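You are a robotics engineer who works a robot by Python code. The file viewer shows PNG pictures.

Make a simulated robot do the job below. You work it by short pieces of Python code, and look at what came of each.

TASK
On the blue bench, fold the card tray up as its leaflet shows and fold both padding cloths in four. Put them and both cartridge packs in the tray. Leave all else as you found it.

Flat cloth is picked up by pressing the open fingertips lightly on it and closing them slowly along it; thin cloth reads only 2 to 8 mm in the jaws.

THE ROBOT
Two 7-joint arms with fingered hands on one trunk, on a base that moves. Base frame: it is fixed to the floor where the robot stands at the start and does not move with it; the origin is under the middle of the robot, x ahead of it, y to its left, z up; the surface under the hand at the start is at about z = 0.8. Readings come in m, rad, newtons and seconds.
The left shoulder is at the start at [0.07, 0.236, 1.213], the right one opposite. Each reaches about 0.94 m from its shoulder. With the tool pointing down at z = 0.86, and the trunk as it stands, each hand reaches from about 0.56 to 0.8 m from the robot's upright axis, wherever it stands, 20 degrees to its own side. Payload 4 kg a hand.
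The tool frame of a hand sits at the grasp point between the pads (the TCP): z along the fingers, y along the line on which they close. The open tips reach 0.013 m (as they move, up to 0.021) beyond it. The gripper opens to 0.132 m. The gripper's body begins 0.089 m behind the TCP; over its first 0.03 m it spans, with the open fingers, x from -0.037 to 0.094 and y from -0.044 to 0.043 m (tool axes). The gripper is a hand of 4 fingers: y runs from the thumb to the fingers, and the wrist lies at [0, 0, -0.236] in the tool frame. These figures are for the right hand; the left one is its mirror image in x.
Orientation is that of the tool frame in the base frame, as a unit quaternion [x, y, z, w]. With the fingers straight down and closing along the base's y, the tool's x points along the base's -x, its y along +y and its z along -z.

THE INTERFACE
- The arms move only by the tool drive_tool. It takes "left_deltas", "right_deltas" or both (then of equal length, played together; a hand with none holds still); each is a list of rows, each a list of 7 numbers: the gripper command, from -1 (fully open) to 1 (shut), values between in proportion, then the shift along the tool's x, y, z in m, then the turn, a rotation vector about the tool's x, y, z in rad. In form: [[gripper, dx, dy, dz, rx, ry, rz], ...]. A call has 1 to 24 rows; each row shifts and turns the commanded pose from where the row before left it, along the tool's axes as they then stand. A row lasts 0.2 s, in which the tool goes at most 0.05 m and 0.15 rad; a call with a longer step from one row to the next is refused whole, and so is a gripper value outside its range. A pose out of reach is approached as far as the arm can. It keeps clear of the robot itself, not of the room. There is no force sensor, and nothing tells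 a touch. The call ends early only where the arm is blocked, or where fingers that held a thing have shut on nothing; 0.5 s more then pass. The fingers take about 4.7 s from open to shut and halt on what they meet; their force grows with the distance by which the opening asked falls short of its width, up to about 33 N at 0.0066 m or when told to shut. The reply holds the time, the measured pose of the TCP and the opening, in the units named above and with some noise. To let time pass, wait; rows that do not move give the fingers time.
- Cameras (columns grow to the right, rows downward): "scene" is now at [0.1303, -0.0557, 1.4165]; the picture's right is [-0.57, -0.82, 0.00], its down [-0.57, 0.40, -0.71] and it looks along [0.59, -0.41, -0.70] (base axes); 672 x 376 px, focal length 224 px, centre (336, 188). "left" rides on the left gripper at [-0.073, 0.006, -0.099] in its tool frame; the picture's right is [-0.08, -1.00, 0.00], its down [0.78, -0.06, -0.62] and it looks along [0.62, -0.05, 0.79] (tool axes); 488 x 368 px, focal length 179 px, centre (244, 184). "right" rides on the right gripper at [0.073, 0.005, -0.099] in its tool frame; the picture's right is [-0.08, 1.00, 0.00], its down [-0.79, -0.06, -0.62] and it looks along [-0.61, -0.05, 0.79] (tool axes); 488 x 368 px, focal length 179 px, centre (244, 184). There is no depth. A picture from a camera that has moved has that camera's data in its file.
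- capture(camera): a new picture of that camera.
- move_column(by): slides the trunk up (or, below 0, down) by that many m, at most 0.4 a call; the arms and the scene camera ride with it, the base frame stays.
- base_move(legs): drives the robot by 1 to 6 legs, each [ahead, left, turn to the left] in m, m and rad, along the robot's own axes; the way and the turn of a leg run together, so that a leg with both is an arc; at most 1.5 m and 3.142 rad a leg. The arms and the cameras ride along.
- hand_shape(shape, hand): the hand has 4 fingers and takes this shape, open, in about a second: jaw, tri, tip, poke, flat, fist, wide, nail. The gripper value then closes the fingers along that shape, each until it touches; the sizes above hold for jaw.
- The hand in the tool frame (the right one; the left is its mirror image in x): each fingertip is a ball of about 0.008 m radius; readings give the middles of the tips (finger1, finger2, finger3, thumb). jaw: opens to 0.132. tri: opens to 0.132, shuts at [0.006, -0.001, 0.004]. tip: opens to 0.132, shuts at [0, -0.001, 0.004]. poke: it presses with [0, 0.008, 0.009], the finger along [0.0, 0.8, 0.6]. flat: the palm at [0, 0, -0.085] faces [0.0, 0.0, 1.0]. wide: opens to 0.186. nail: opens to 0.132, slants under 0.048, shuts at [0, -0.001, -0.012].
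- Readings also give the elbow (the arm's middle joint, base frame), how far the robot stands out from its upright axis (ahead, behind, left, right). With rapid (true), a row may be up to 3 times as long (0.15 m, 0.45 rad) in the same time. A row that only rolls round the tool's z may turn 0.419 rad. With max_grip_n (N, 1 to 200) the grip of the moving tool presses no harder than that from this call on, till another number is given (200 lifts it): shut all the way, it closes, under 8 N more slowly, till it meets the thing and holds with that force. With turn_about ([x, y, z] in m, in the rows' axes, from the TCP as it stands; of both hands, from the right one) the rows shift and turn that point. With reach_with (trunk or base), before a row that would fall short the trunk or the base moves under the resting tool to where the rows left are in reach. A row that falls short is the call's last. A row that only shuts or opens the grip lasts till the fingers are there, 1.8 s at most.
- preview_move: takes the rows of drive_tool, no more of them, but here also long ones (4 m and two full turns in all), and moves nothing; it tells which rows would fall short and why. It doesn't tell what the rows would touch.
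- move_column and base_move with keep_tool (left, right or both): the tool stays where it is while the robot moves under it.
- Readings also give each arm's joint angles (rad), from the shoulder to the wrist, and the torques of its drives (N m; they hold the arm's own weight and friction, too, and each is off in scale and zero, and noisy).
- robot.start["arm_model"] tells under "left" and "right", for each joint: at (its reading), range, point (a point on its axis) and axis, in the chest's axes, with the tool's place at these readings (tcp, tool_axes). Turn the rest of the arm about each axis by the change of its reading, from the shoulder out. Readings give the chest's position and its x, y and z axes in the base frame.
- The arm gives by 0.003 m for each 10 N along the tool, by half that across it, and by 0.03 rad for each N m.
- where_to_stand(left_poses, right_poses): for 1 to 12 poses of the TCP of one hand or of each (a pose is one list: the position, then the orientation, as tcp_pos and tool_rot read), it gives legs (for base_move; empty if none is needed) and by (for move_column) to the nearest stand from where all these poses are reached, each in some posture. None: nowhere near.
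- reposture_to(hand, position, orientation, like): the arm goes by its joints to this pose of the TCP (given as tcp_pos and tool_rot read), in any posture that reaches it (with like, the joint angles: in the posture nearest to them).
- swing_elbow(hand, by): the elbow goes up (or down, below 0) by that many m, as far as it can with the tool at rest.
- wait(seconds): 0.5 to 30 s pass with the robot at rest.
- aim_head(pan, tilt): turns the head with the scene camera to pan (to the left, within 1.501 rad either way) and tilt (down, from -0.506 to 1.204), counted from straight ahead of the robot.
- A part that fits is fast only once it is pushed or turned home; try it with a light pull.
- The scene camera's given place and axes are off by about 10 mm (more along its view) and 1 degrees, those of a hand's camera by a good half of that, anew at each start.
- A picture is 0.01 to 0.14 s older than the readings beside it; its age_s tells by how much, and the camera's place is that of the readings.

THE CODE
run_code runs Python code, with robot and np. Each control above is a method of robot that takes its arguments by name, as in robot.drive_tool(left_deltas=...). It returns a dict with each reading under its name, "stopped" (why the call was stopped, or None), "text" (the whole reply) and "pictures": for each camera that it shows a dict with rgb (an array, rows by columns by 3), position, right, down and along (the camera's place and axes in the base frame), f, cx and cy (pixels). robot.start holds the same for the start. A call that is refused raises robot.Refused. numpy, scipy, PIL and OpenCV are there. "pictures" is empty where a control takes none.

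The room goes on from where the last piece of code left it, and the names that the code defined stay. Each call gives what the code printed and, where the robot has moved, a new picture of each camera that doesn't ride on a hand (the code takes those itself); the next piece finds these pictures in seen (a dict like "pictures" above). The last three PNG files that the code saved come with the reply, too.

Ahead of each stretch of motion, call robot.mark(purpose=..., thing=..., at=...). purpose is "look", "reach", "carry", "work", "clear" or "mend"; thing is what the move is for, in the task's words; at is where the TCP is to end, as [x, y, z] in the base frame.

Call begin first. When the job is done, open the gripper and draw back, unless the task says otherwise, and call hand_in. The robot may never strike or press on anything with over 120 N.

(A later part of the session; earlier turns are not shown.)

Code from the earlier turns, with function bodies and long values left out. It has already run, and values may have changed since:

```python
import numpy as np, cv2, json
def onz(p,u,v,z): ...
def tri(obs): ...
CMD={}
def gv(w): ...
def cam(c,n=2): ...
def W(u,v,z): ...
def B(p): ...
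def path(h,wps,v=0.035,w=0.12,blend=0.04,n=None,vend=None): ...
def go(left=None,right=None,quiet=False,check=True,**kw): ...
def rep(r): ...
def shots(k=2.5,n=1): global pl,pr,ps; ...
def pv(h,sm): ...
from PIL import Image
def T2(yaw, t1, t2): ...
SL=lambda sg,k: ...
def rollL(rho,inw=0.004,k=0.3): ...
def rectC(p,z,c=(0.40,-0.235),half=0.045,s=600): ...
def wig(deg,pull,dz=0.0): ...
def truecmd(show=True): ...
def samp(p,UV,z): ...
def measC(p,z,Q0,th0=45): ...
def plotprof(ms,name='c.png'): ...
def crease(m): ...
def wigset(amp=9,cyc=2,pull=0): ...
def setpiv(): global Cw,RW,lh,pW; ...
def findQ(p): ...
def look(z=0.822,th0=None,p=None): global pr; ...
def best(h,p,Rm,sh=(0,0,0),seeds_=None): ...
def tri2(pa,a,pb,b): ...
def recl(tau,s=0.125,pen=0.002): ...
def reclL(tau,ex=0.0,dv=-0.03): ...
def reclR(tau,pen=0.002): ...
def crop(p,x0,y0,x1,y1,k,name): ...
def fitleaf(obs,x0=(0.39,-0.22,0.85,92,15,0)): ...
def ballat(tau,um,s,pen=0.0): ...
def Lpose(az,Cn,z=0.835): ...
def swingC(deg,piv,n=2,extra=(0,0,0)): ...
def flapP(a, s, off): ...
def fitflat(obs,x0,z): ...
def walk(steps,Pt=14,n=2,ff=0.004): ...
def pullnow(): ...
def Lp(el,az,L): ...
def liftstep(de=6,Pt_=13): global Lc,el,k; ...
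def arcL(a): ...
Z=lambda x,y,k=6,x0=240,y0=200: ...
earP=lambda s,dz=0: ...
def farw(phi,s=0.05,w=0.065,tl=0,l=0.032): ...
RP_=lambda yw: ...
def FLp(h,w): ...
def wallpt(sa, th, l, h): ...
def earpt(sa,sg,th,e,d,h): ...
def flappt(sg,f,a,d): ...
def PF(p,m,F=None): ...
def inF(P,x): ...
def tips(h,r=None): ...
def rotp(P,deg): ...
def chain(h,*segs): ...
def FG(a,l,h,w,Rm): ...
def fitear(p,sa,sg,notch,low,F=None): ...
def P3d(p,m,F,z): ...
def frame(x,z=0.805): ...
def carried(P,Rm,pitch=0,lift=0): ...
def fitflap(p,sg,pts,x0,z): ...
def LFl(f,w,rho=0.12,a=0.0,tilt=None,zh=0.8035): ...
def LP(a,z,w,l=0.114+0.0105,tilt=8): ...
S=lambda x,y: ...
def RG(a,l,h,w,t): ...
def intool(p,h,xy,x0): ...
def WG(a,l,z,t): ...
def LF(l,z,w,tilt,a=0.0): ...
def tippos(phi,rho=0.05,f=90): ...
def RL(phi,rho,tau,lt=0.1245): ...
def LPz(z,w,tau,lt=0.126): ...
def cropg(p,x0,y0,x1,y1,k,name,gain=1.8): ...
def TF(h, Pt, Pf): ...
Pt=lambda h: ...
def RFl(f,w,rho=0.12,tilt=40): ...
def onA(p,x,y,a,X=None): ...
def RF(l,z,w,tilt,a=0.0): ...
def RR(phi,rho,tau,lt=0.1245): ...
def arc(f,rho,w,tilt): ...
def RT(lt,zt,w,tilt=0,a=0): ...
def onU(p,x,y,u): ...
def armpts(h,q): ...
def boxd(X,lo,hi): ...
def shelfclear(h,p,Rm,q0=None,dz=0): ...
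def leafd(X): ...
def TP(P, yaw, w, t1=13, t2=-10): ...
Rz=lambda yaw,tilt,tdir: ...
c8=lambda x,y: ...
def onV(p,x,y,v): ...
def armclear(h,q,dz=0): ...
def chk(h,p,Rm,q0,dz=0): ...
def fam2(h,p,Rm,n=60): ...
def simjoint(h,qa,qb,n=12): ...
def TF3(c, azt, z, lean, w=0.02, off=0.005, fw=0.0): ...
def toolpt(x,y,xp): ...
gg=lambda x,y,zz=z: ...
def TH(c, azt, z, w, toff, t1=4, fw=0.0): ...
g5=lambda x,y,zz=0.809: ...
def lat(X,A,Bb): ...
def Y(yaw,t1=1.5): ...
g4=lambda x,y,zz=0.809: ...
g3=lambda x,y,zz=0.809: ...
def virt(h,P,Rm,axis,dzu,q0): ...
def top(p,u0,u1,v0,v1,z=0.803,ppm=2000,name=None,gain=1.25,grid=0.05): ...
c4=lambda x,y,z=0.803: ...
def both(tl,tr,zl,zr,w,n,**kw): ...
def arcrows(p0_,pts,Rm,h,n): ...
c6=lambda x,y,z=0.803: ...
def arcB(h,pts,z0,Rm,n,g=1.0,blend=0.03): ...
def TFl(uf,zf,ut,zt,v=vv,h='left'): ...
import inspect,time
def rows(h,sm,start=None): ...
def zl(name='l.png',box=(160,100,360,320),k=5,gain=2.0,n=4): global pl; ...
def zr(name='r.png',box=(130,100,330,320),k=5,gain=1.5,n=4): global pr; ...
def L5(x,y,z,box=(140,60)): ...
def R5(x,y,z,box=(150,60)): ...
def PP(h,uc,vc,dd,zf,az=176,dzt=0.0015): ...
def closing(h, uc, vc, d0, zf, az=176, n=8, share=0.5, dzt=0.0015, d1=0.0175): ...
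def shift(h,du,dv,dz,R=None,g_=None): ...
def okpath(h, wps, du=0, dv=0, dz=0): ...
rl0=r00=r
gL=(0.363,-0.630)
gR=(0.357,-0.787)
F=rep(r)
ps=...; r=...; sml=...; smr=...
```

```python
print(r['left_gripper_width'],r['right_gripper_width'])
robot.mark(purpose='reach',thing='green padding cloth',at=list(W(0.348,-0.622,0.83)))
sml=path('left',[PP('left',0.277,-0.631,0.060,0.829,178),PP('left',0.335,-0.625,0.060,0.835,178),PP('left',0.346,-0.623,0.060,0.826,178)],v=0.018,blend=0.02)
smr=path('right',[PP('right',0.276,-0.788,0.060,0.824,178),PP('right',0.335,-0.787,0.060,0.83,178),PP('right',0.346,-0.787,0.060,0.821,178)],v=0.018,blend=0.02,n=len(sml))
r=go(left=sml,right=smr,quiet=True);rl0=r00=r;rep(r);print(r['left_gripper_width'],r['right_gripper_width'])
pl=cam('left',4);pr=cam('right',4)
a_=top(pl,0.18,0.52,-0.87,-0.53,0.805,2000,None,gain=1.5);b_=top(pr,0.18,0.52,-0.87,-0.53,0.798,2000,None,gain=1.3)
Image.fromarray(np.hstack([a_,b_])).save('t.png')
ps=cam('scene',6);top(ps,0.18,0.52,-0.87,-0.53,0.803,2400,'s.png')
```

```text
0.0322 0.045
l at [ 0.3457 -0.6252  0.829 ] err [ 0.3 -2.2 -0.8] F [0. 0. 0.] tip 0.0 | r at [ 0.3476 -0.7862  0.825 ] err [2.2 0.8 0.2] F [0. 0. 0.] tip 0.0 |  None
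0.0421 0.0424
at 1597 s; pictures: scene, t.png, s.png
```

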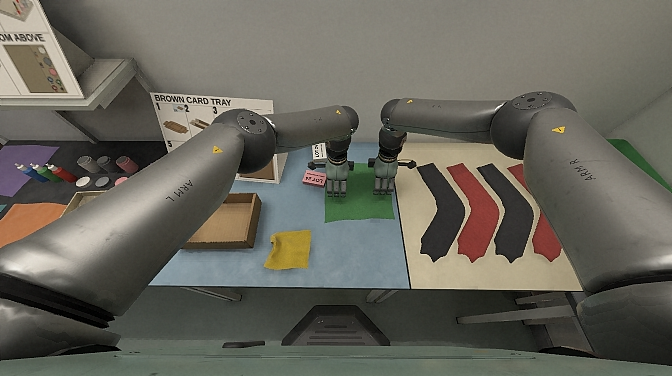

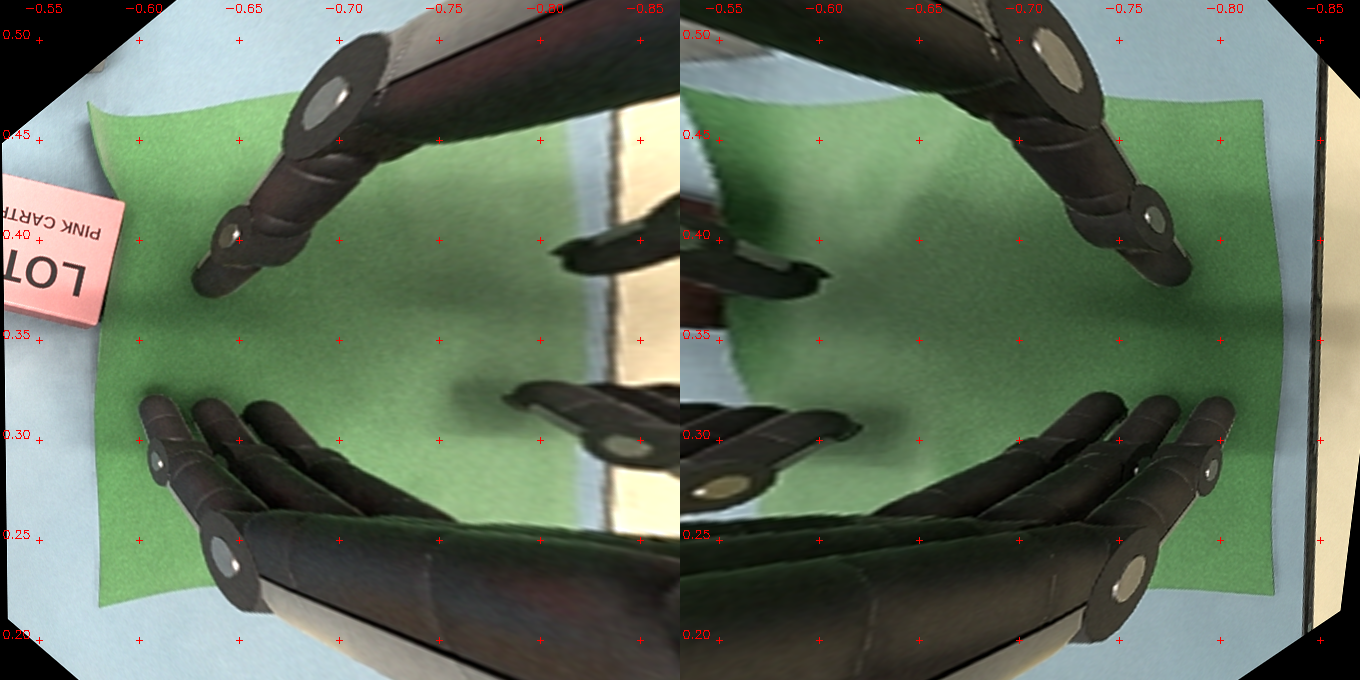

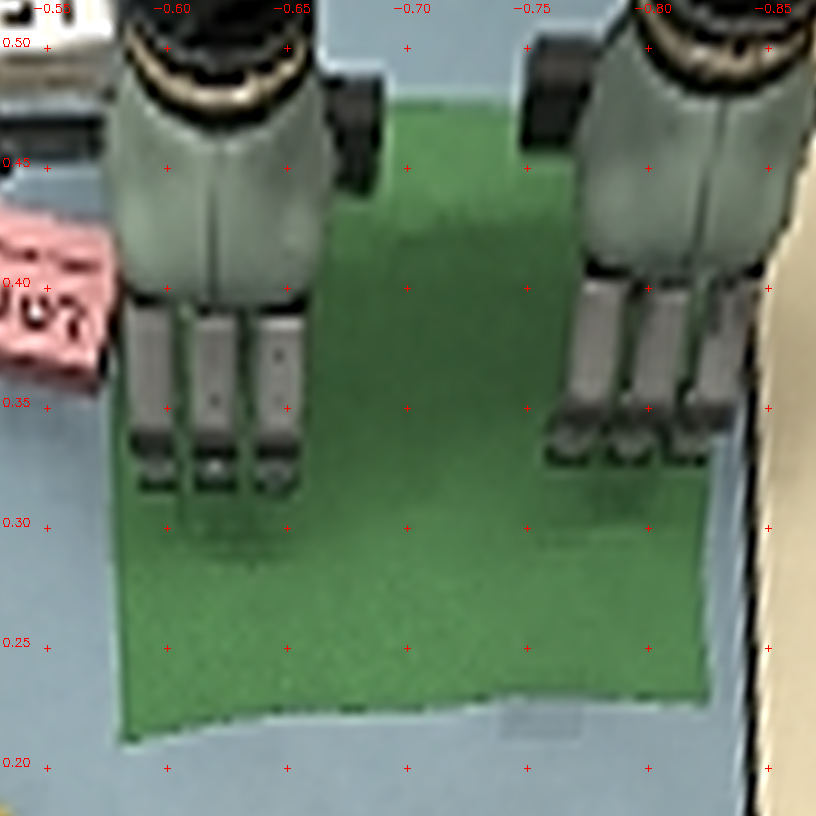

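```python
gL=(0.344,-0.615);gR=(0.346,-0.793)
r=go(left=[PP('left',*gL,0.054,z,179) for z in (0.822,0.817,0.8135,0.812,0.812)],right=[PP('right',*gR,0.054,z,179) for z in (0.817,0.811,0.807,0.8048,0.8048)],quiet=True);F=rep(r)
for h,r0 in (('left',rl0),('right',r00)): print([np.round(B(t),4) for t in tips(h)])
if F['right'][2]>2.5 and F['left'][2]>2.5:
    robot.mark(purpose='work',thing='green padding cloth',at=list(W(0.345,-0.615,0.816)))
    sml=closing('left',*gL,0.054,0.812,az=179,n=10);smr=closing('right',*gR,0.054,0.8048,az=179,n=10)
    r=go(left=sml+sml[-1:],right=smr+smr[-1:],quiet=True,max_grip_n=8);rep(r)
    time.sleep(0.5);print(r['left_gripper_width'],r['right_gripper_width'])
    zl(box=(150,80,350,300),gain=1.7);zr(box=(140,80,340,300),gain=1.4)
```

```text
l at [ 0.3447 -0.617   0.8178] err [ 1.2 -2.1  2. ] F [0.1 1.  5.7] tip 4.1 | r at [ 0.347  -0.7922  0.8101] err [1.5 0.8 1.5] F [-0.  -0.6  2.7] tip 4.2 |  None
[array([ 0.3191, -0.5937,  0.8137]), array([ 0.3192, -0.6169,  0.8132]), array([ 0.3182, -0.6391,  0.8135]), array([ 0.371 , -0.6179,  0.8143])]
[array([ 0.3204, -0.8145,  0.8067]), array([ 0.3203, -0.7919,  0.8061]), array([ 0.3207, -0.769 ,  0.8057]), array([ 0.3738, -0.7925,  0.8055])]
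l at [ 0.3436 -0.6173  0.8162] err [ 0.2 -2.3  0.4] F [0.3 0.4 1.8] tip 22.4 | r at [ 0.3469 -0.7921  0.809 ] err [1.5 0.9 0.4] F [ 0.5 -0.3  1.4] tip 23.7 |  None
0.007 0.0034
at 1605 s; pictures: scene, l.png, r.png
```

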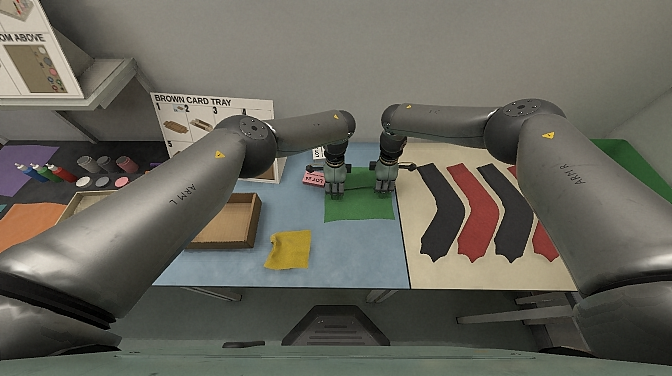

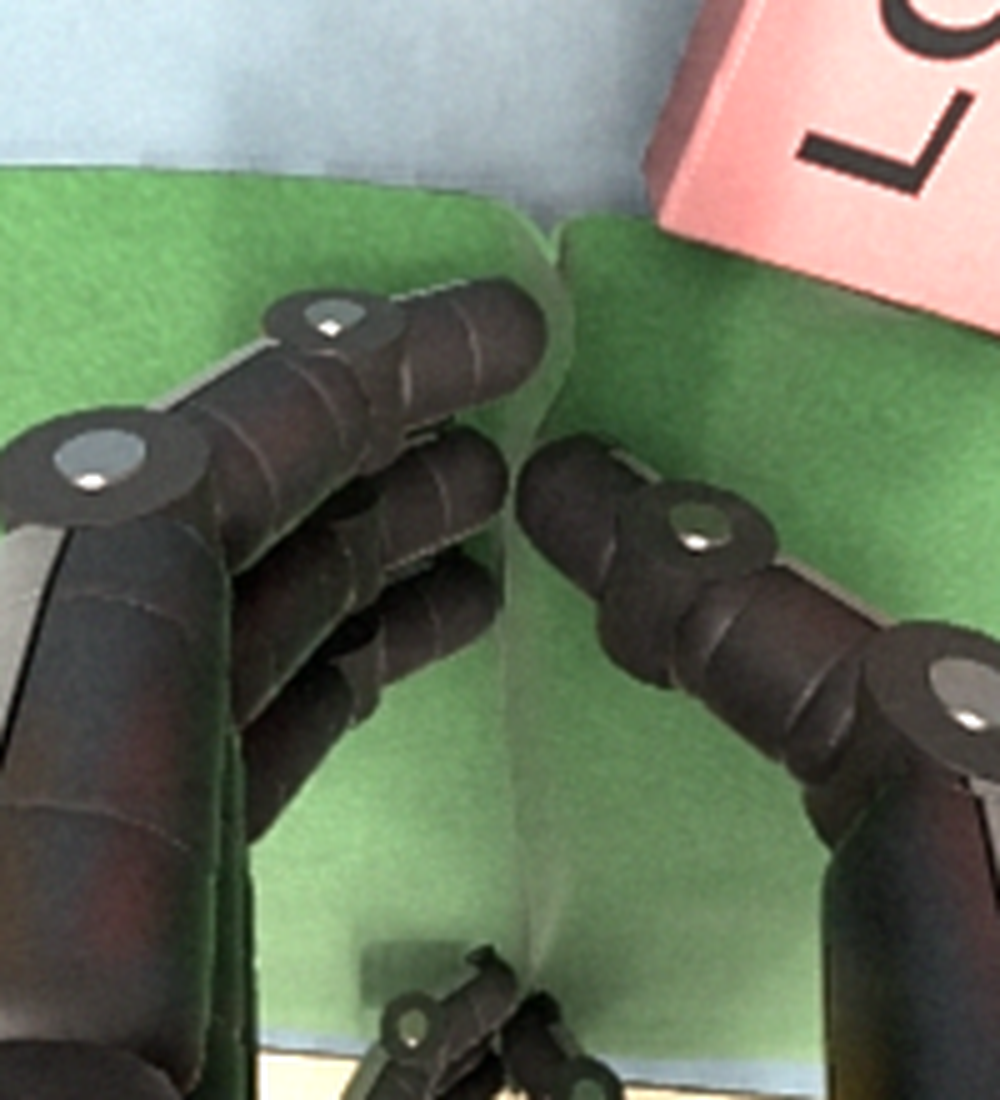

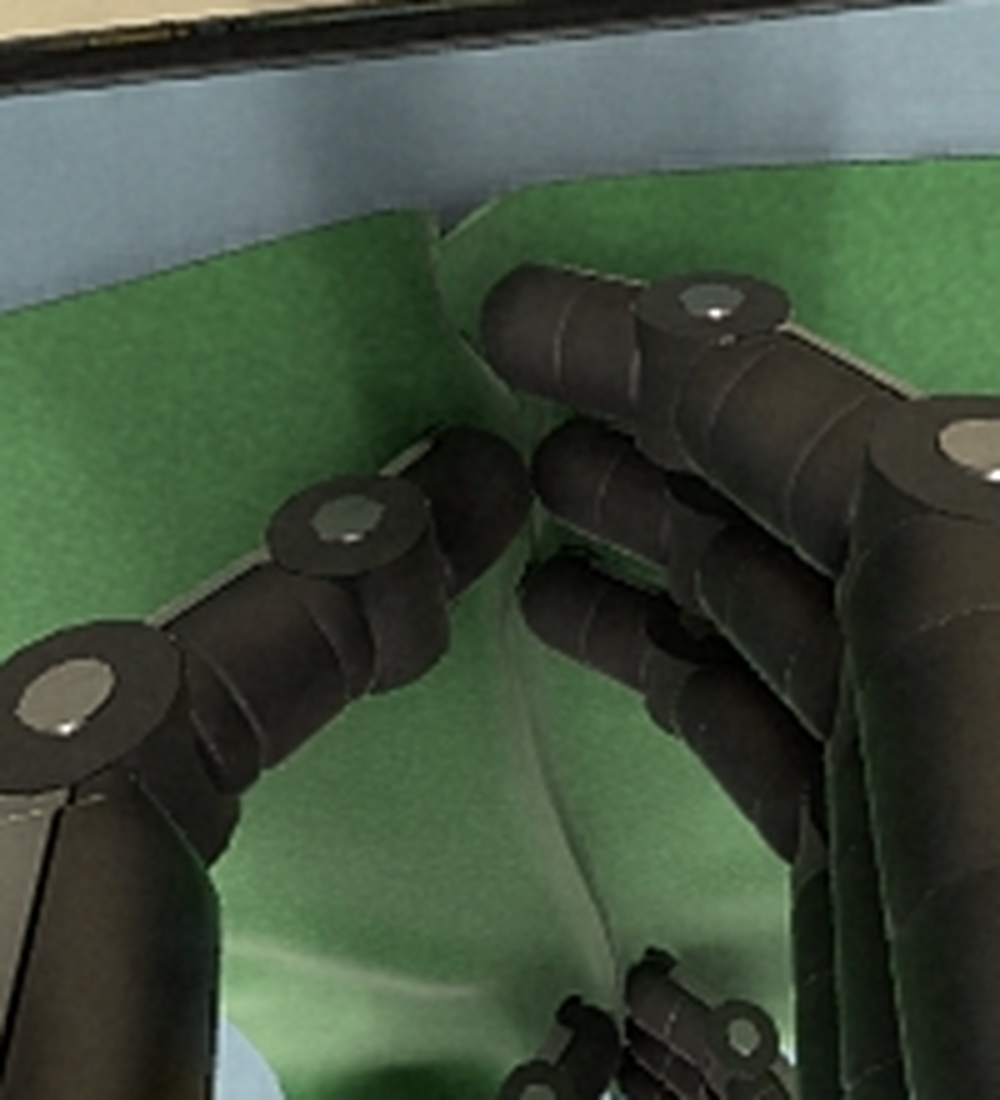

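```python
RL_=CMD['left'][1];RR_=CMD['right'][1]
robot.mark(purpose='work',thing='green padding cloth',at=list(W(0.36,-0.615,0.935)))
r=go(left=[shift('left',0,0,z) for z in (0.004,0.012,0.024)],right=[shift('right',0,0,z) for z in (0.004,0.012,0.024)],quiet=True)
print(r['left_gripper_width'],r['right_gripper_width'])
pl=cam('left',1);pr=cam('right',1)
zl(box=(150,80,350,300),gain=1.7,n=2);zr(box=(140,80,340,300),gain=1.4,n=2)
```

```text
0.0047 0.0034
at 1606 s; pictures: scene, l.png, r.png
```

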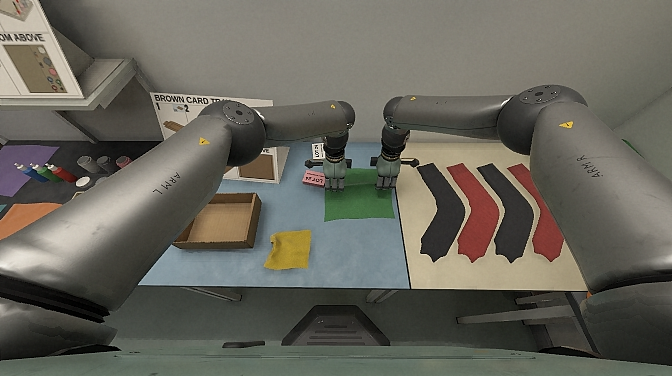

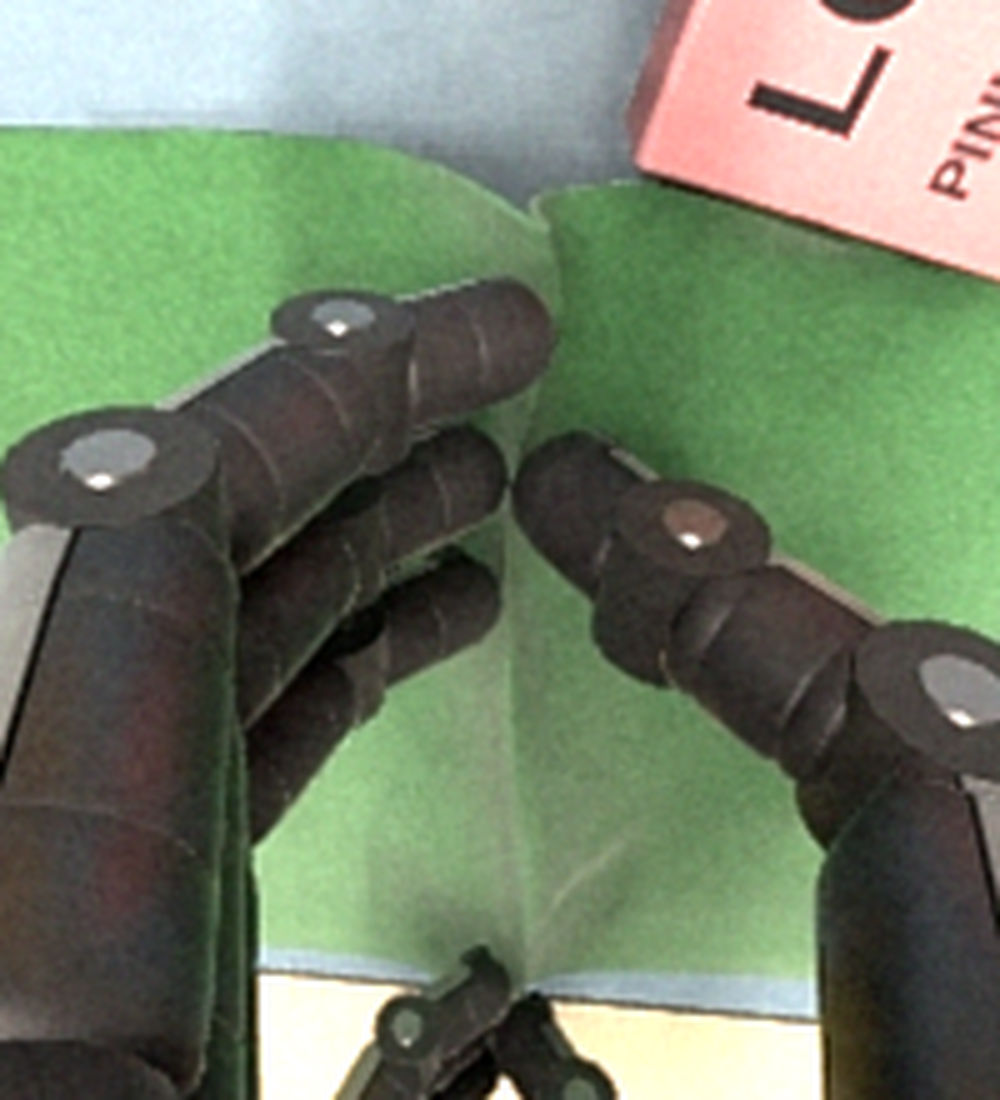

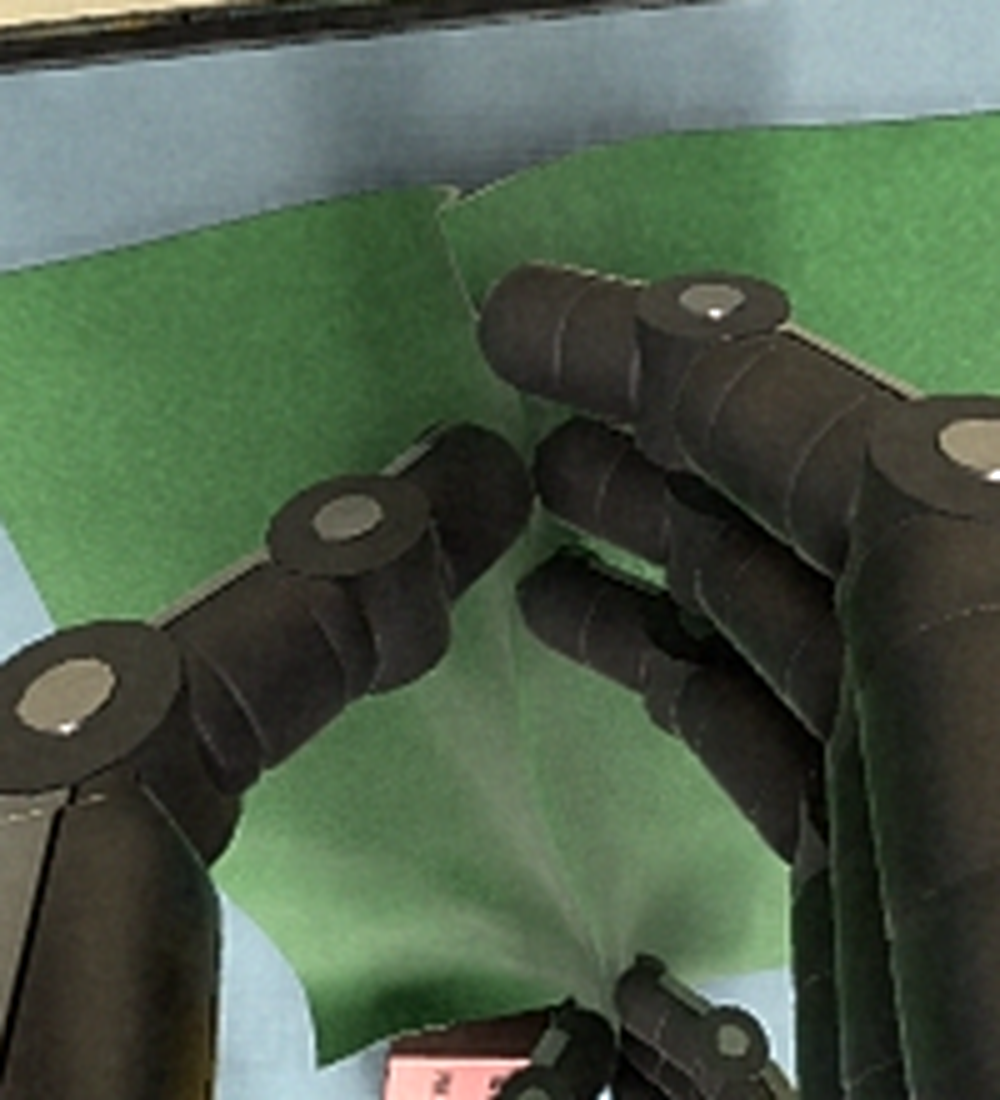

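```python
sml=path('left',[(W(0.346,-0.617,0.90),RL_,1),(W(0.36,-0.619,0.935),RL_,1)],v=0.016,blend=0.02)
smr=path('right',[(W(0.347,-0.794,0.893),RR_,1),(W(0.36,-0.796,0.928),RR_,1)],blend=0.02,v=0.016,n=len(sml))
r=go(left=sml,right=smr,quiet=True);rep(r);print(r['left_gripper_width'],r['right_gripper_width'])
time.sleep(1.5)
zl(box=(170,50,330,250),gain=1.7);zr(box=(160,50,320,250),gain=1.4)
ps=cam('scene',6);crop(ps,290,140,430,240,7,'s.png')
```

```text
l at [ 0.3599 -0.6211  0.9351] err [-0.1 -2.1  0.1] F [ 0.1 -0.6 -1.5] tip 23.4 | r at [ 0.3606 -0.7956  0.928 ] err [0.6 0.4 0. ] F [ 0.3 -0.4 -1.8] tip 23.7 |  None
0.0036 0.0031
at 1610 s; pictures: scene, l.png, r.png, s.png
```

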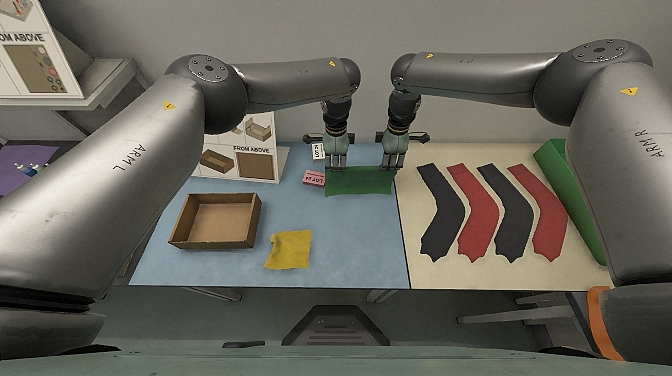

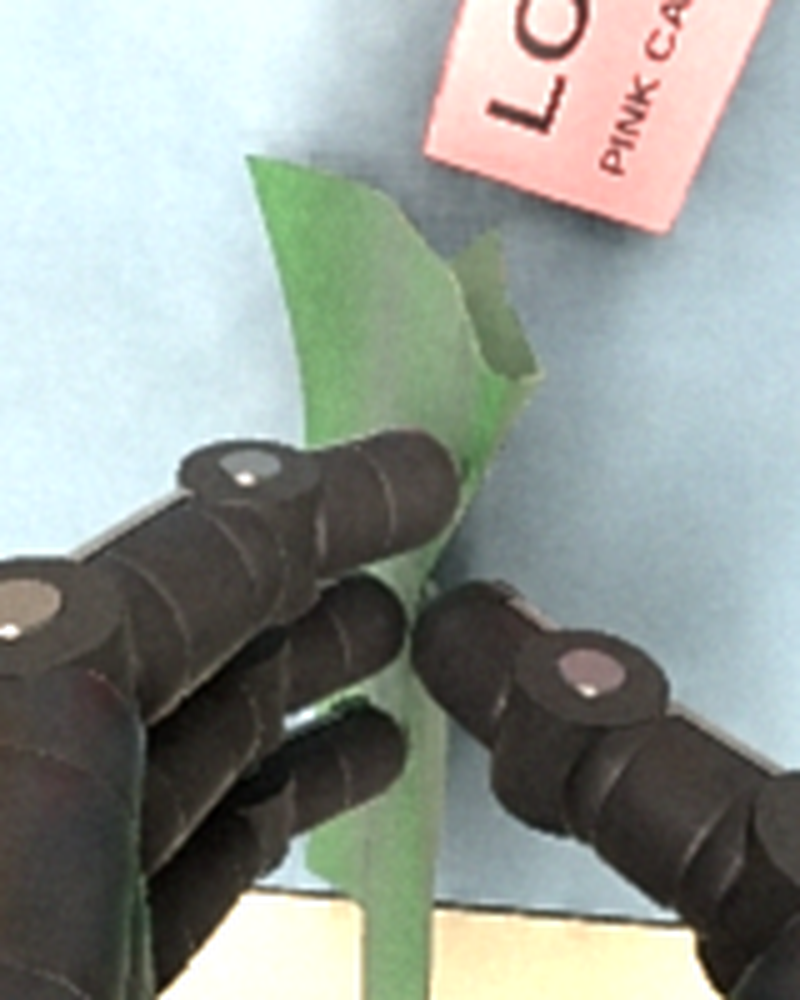

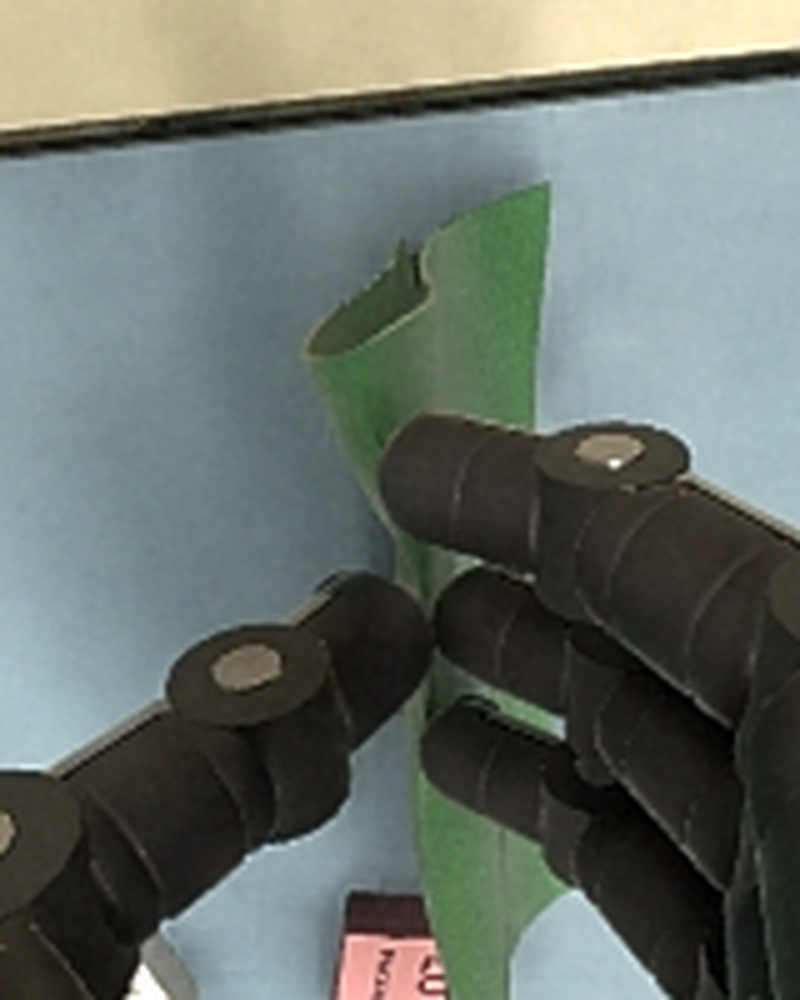

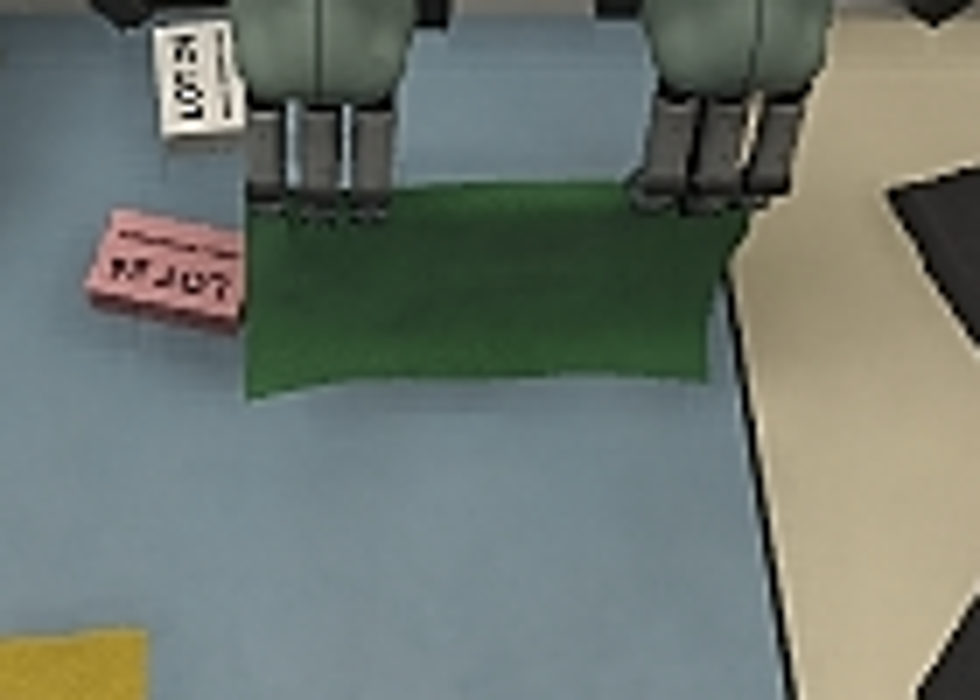

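```python
X,e=tri([(pl,170+247/5,50+156/5),(ps,290+248/7,140+402/7)]);print('near L',B(X),e)
X,e=tri([(pr,160+550/5,50+182/5),(ps,290+708/7,140+382/7)]);print('near R',B(X),e)
X,e=tri([(pl,170+247/5,50+156/5),(pr,160+572/5,50+890/5)]);print('near L (hands)',B(X),e)
X,e=tri([(pr,160+550/5,50+182/5),(pl,170+308/5,50+876/5)]);print('near R (hands)',B(X),e)
for z in (0.805,0.82,0.835): print(z,np.round(B(onz(pl,170+497/5,50+230/5,z)),3),np.round(B(onz(pr,160+403/5,50+238/5,z)),3),np.round(B(onz(pl,170+247/5,50+156/5,z)),3),np.round(B(onz(pr,160+550/5,50+182/5,z)),3))
```

```text
near L [ 0.3146 -0.5803  0.7968] [array([-0.1, -0.4]), array([ 0.1, -0. ])]
near R [ 0.3238 -0.8253  0.8055] [array([-0.2,  0.4]), array([0.1, 0.1])]
near L (hands) [ 0.3185 -0.5788  0.8097] [array([1.3, 0. ]), array([0.7, 0. ])]
near R (hands) [ 0.3267 -0.8264  0.8087] [array([-2.5,  0.3]), array([-1.3,  0.1])]
0.805 [ 0.374 -0.592  0.805] [ 0.357 -0.818  0.805] [ 0.316 -0.579  0.805] [ 0.323 -0.826  0.805]
0.82 [ 0.373 -0.589  0.82 ] [ 0.357 -0.822  0.82 ] [ 0.319 -0.577  0.82 ] [ 0.326 -0.829  0.82 ]
0.835 [ 0.372 -0.586  0.835] [ 0.357 -0.825  0.835] [ 0.322 -0.575  0.835] [ 0.328 -0.832  0.835]
at 1610 s; pictures: none, as the robot has not moved
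```

```python
robot.mark(purpose='work',thing='green padding cloth',at=list(W(0.225,-0.617,0.918)))
prof=[(0.352,0.946),(0.32,0.942),(0.255,0.928),(0.225,0.919)]
sml=path('left',[(W(u,-0.617,z),RL_,1) for u,z in prof],v=0.014,blend=0.015)
smr=path('right',[(W(u,-0.794,z-0.006),RR_,1) for u,z in prof],v=0.014,blend=0.015,n=len(sml))
r=go(left=sml,right=smr,quiet=True);rep(r);print(r['left_gripper_width'],r['right_gripper_width'])
time.sleep(1.0)
zl(box=(190,50,350,250),gain=1.7);zr(box=(140,50,300,250),gain=1.4)
ps=cam('scene',6);crop(ps,290,170,430,270,7,'s.png')
```

```text
l at [ 0.2248 -0.6184  0.9185] err [-0.2 -1.4 -0.5] F [ 1.9 -1.  -0.8] tip 23.4 | r at [ 0.2257 -0.7936  0.9129] err [ 0.7  0.4 -0.1] F [1.3 0.4 2.4] tip 23.7 |  None
0.0036 0.0031
at 1613 s; pictures: scene, l.png, r.png, s.png
```

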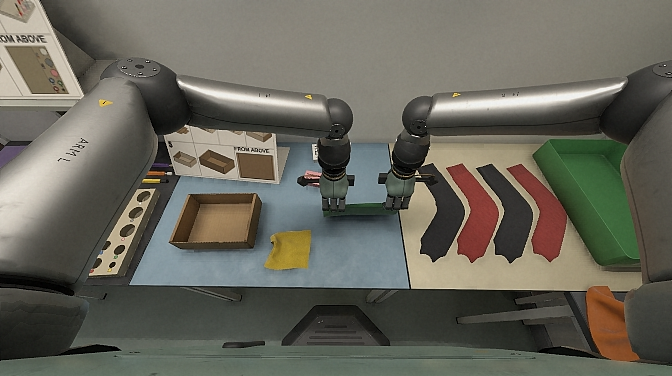

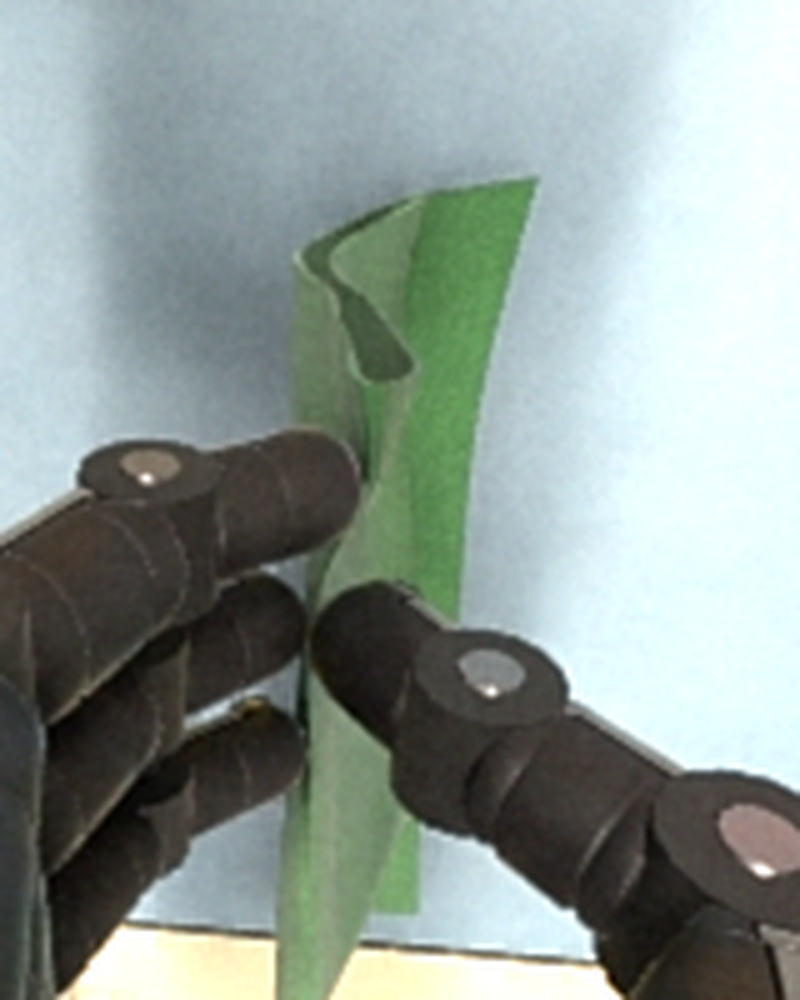

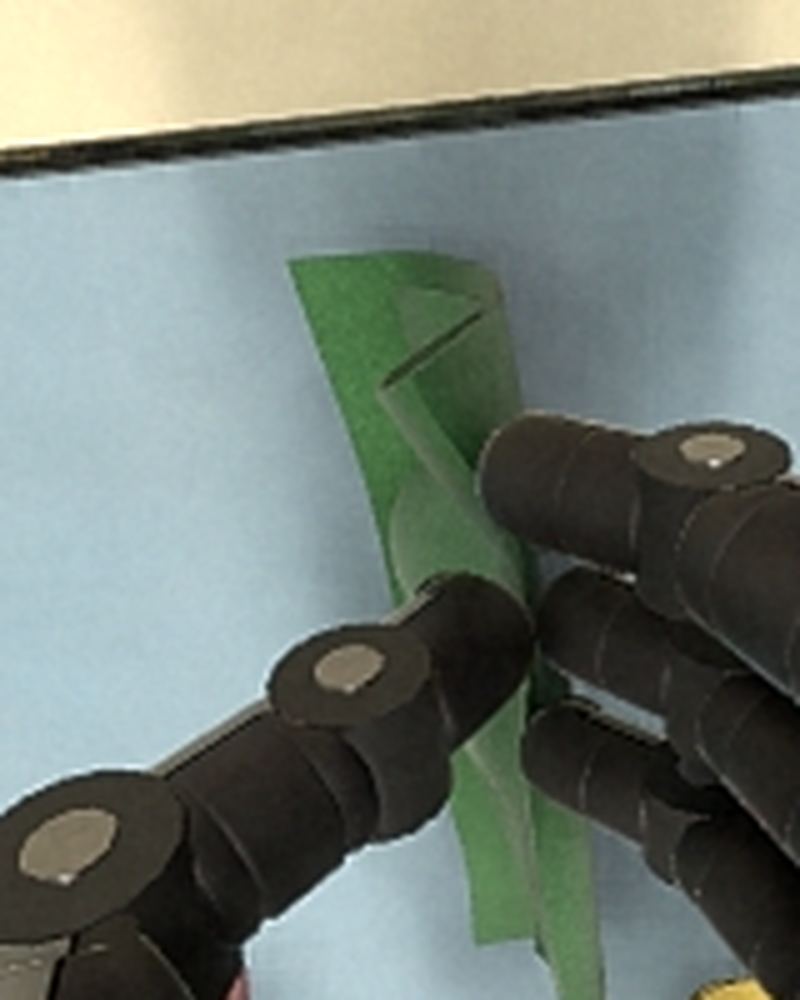

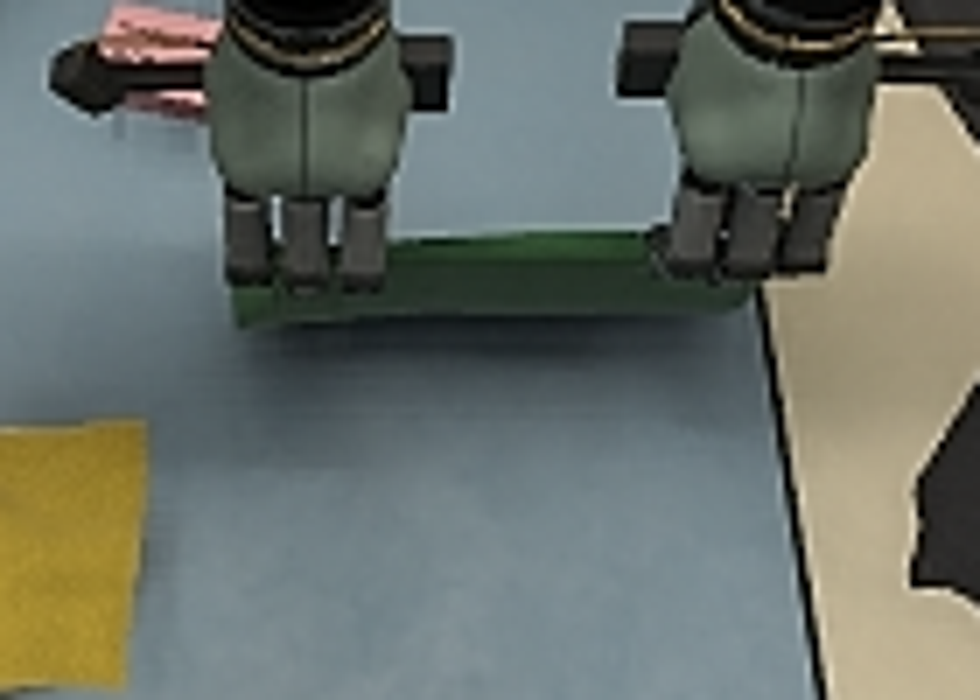

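```python
for z in (0.805,0.812,0.82): print(z,'L long',L5(538,178,z,(190,50)),'L short',L5(422,196,z,(190,50)),'R long',R5(289,261,z-0.005,(140,50)),'R short',R5(397,287,z-0.005,(140,50)))
print('mid: L cam long edge',L5(465,560,.805,(190,50)),'short',L5(410,500,.81,(190,50)))
zl(box=(235,75,310,140),k=14,gain=1.7,n=10);zr(box=(185,85,260,150),k=14,gain=1.7,n=10)
```

```text
0.805 L long [ 0.2656 -0.5748  0.805 ] L short [ 0.2422 -0.5794  0.805 ] R long [ 0.2686 -0.8193  0.8   ] R short [ 0.2465 -0.8111  0.8   ]
0.812 L long [ 0.2642 -0.5737  0.812 ] L short [ 0.2415 -0.5781  0.812 ] R long [ 0.2671 -0.821   0.807 ] R short [ 0.2457 -0.813   0.807 ]
0.82 L long [ 0.2626 -0.5725  0.82  ] L short [ 0.2408 -0.5767  0.82  ] R long [ 0.2652 -0.8228  0.815 ] R short [ 0.2447 -0.8152  0.815 ]
mid: L cam long edge [ 0.2665 -0.6669  0.805 ] short [ 0.2487 -0.6476  0.81  ]
at 1613 s; pictures: l.png, r.png
```

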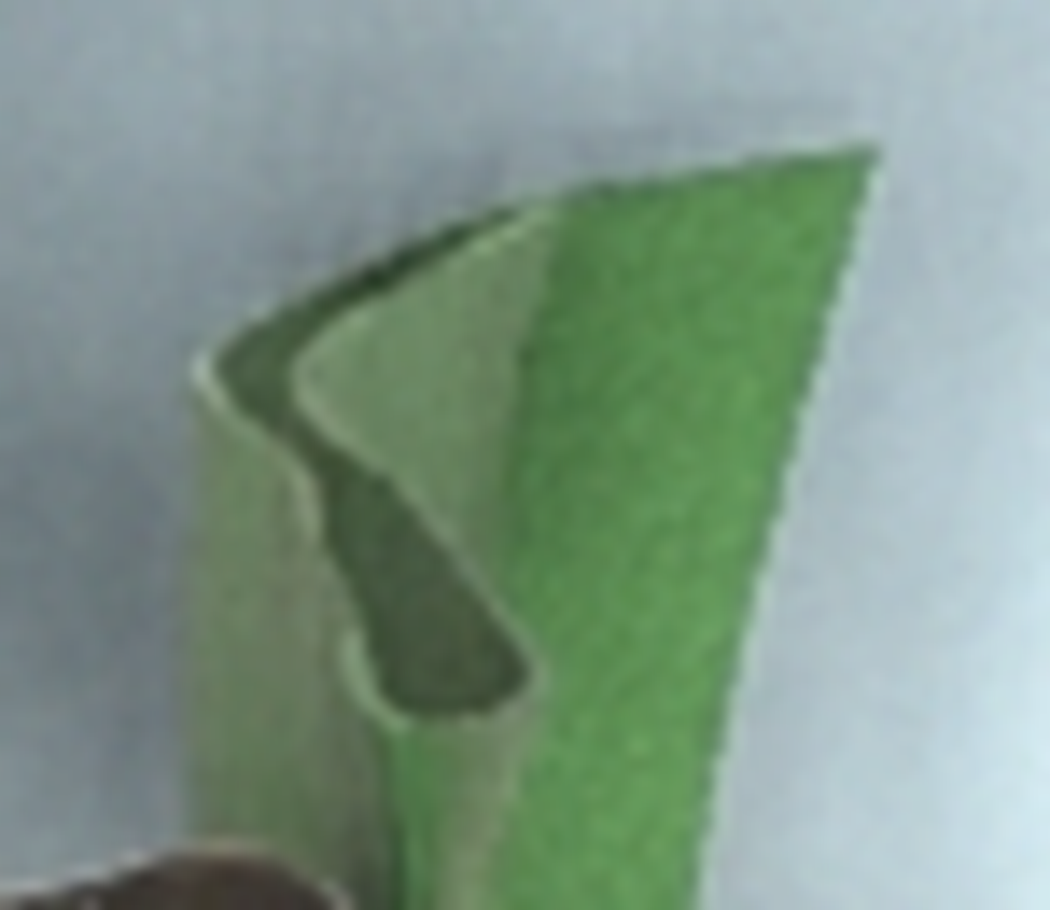

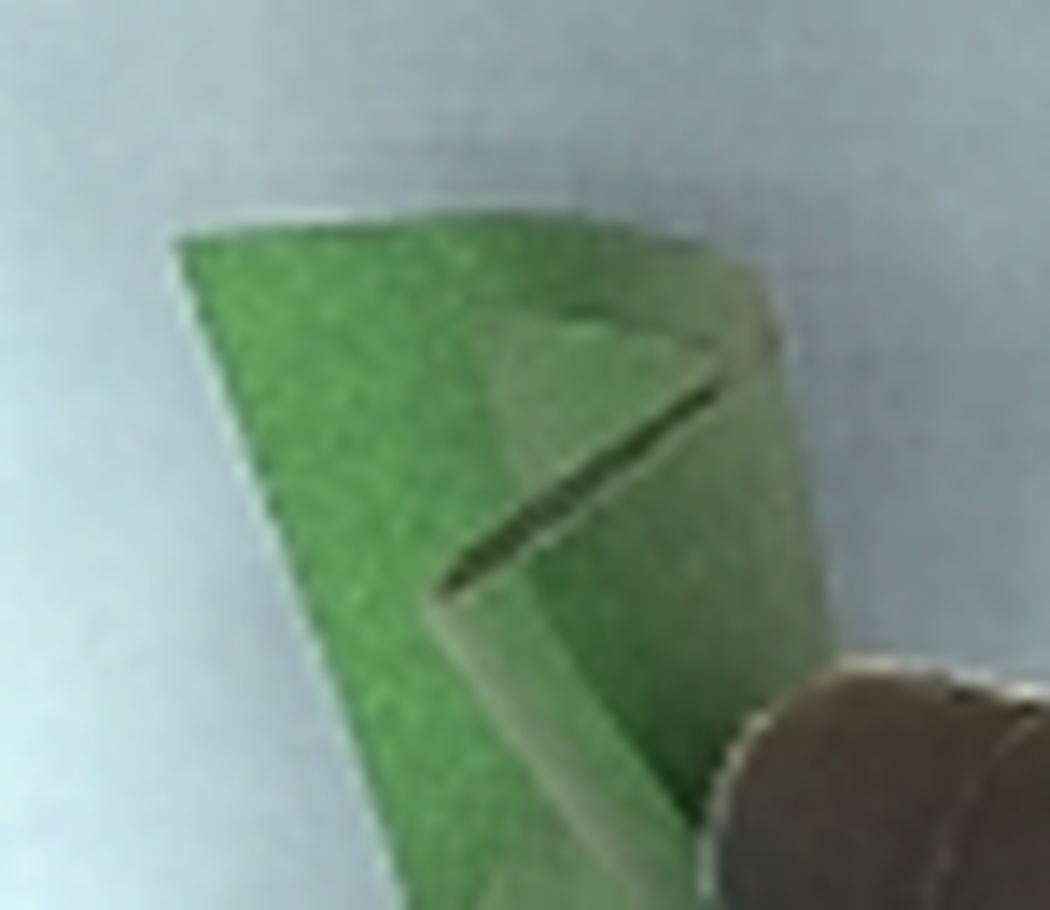

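```python
robot.mark(purpose='work',thing='green padding cloth',at=list(W(0.15,-0.617,0.825)))
prof=[(0.232,0.927),(0.247,0.926),(0.246,0.915),(0.222,0.90),(0.19,0.87)]
sml=path('left',[(W(u,-0.617,z),RL_,1) for u,z in prof],v=0.009,blend=0.008)
smr=path('right',[(W(u+0.001,-0.794,z-0.006),RR_,1) for u,z in prof],v=0.009,blend=0.008,n=len(sml))
r=go(left=sml,right=smr,quiet=True);rep(r);print(r['left_gripper_width'],r['right_gripper_width'])
time.sleep(0.7)
zl(box=(210,50,390,250),gain=1.7);zr(box=(100,50,280,250),gain=1.4)
```

```text
l at [ 0.1892 -0.6182  0.8692] err [-0.8 -1.2 -0.8] F [ 2.2 -0.9  0.1] tip 23.4 | r at [ 0.1913 -0.7939  0.8636] err [ 0.3  0.1 -0.4] F [1.4 0.2 3.4] tip 23.7 |  None
0.0036 0.0031
at 1616 s; pictures: scene, l.png, r.png
```

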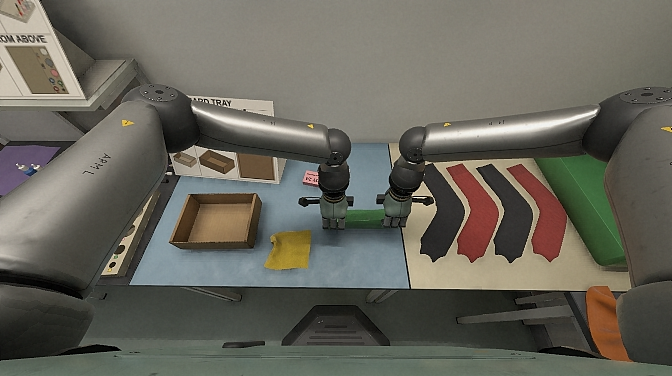

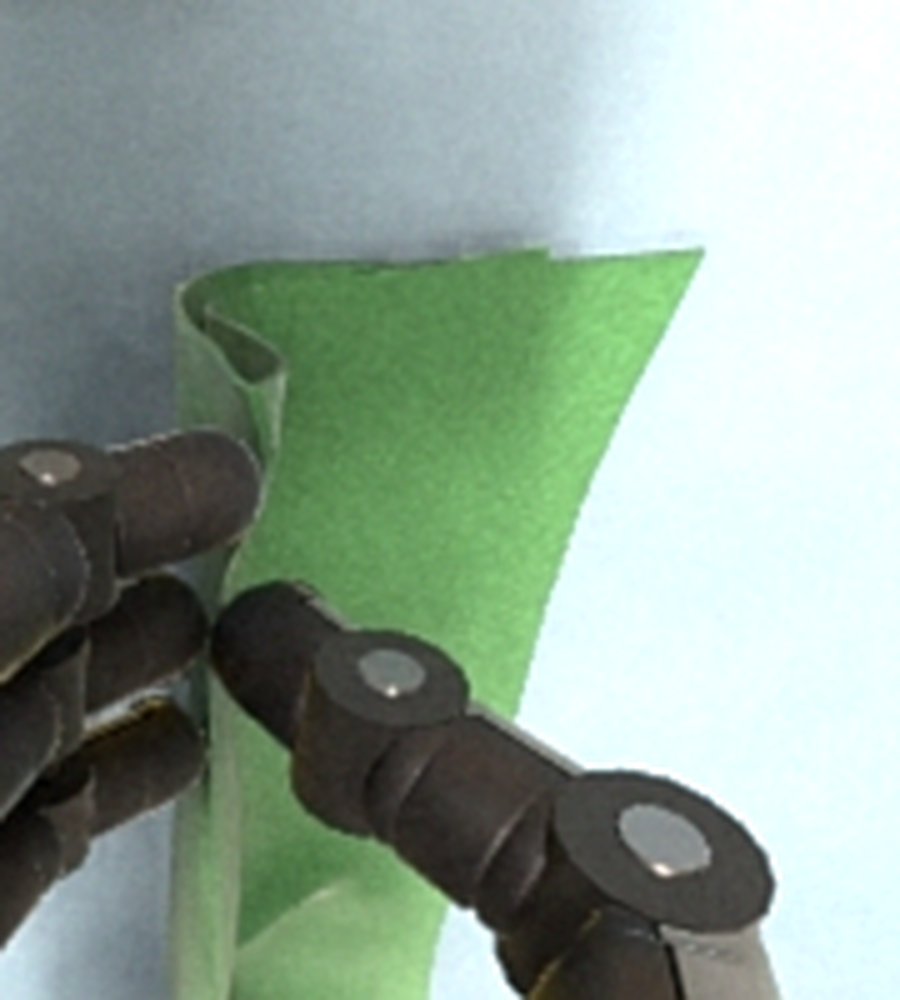

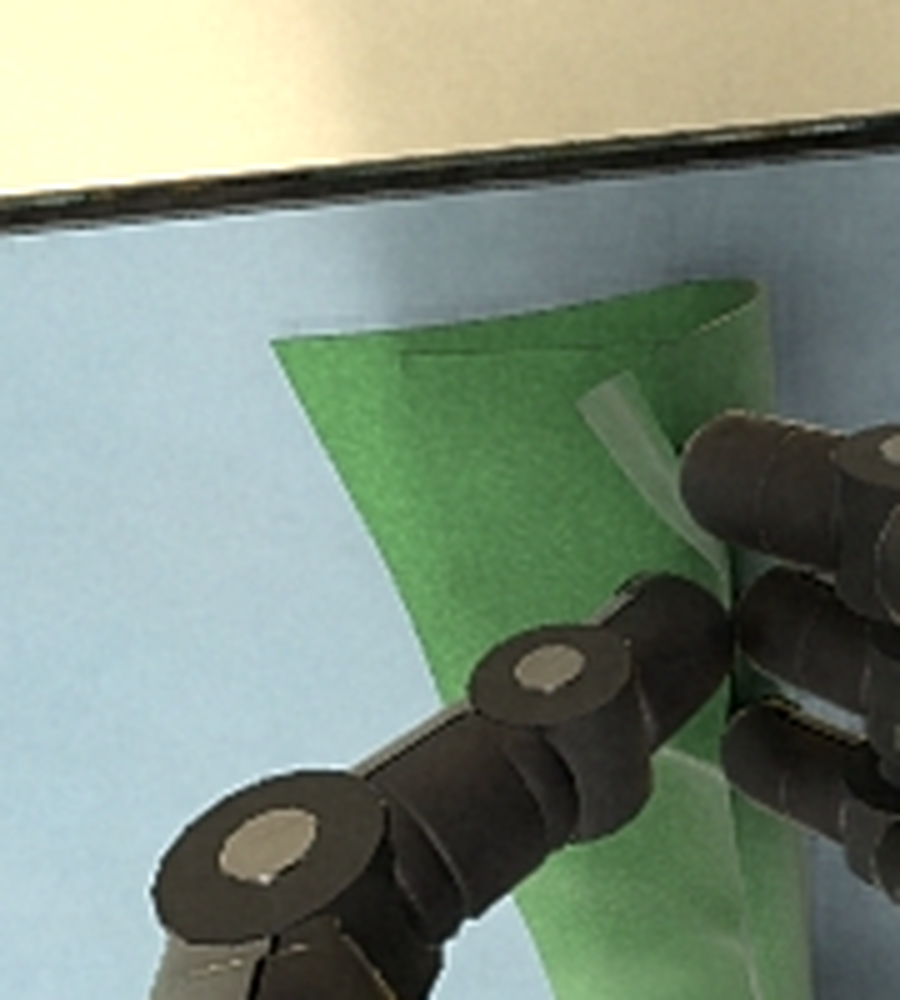

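```python
print('L long',L5(704,249,.805,(210,50)),'short',L5(549,249,.807,(210,50)),'R long',R5(272,342,.801,(100,50)),'short',R5(403,355,.803,(100,50)))
top(pl,0.15,0.30,-0.85,-0.55,0.806,4000,'t.png',gain=1.8)
```

```text
L long [ 0.2653 -0.575   0.805 ] short [ 0.2398 -0.576   0.807 ] R long [ 0.2638 -0.8228  0.801 ] short [ 0.2415 -0.8186  0.803 ]
at 1616 s; pictures: t.png
```

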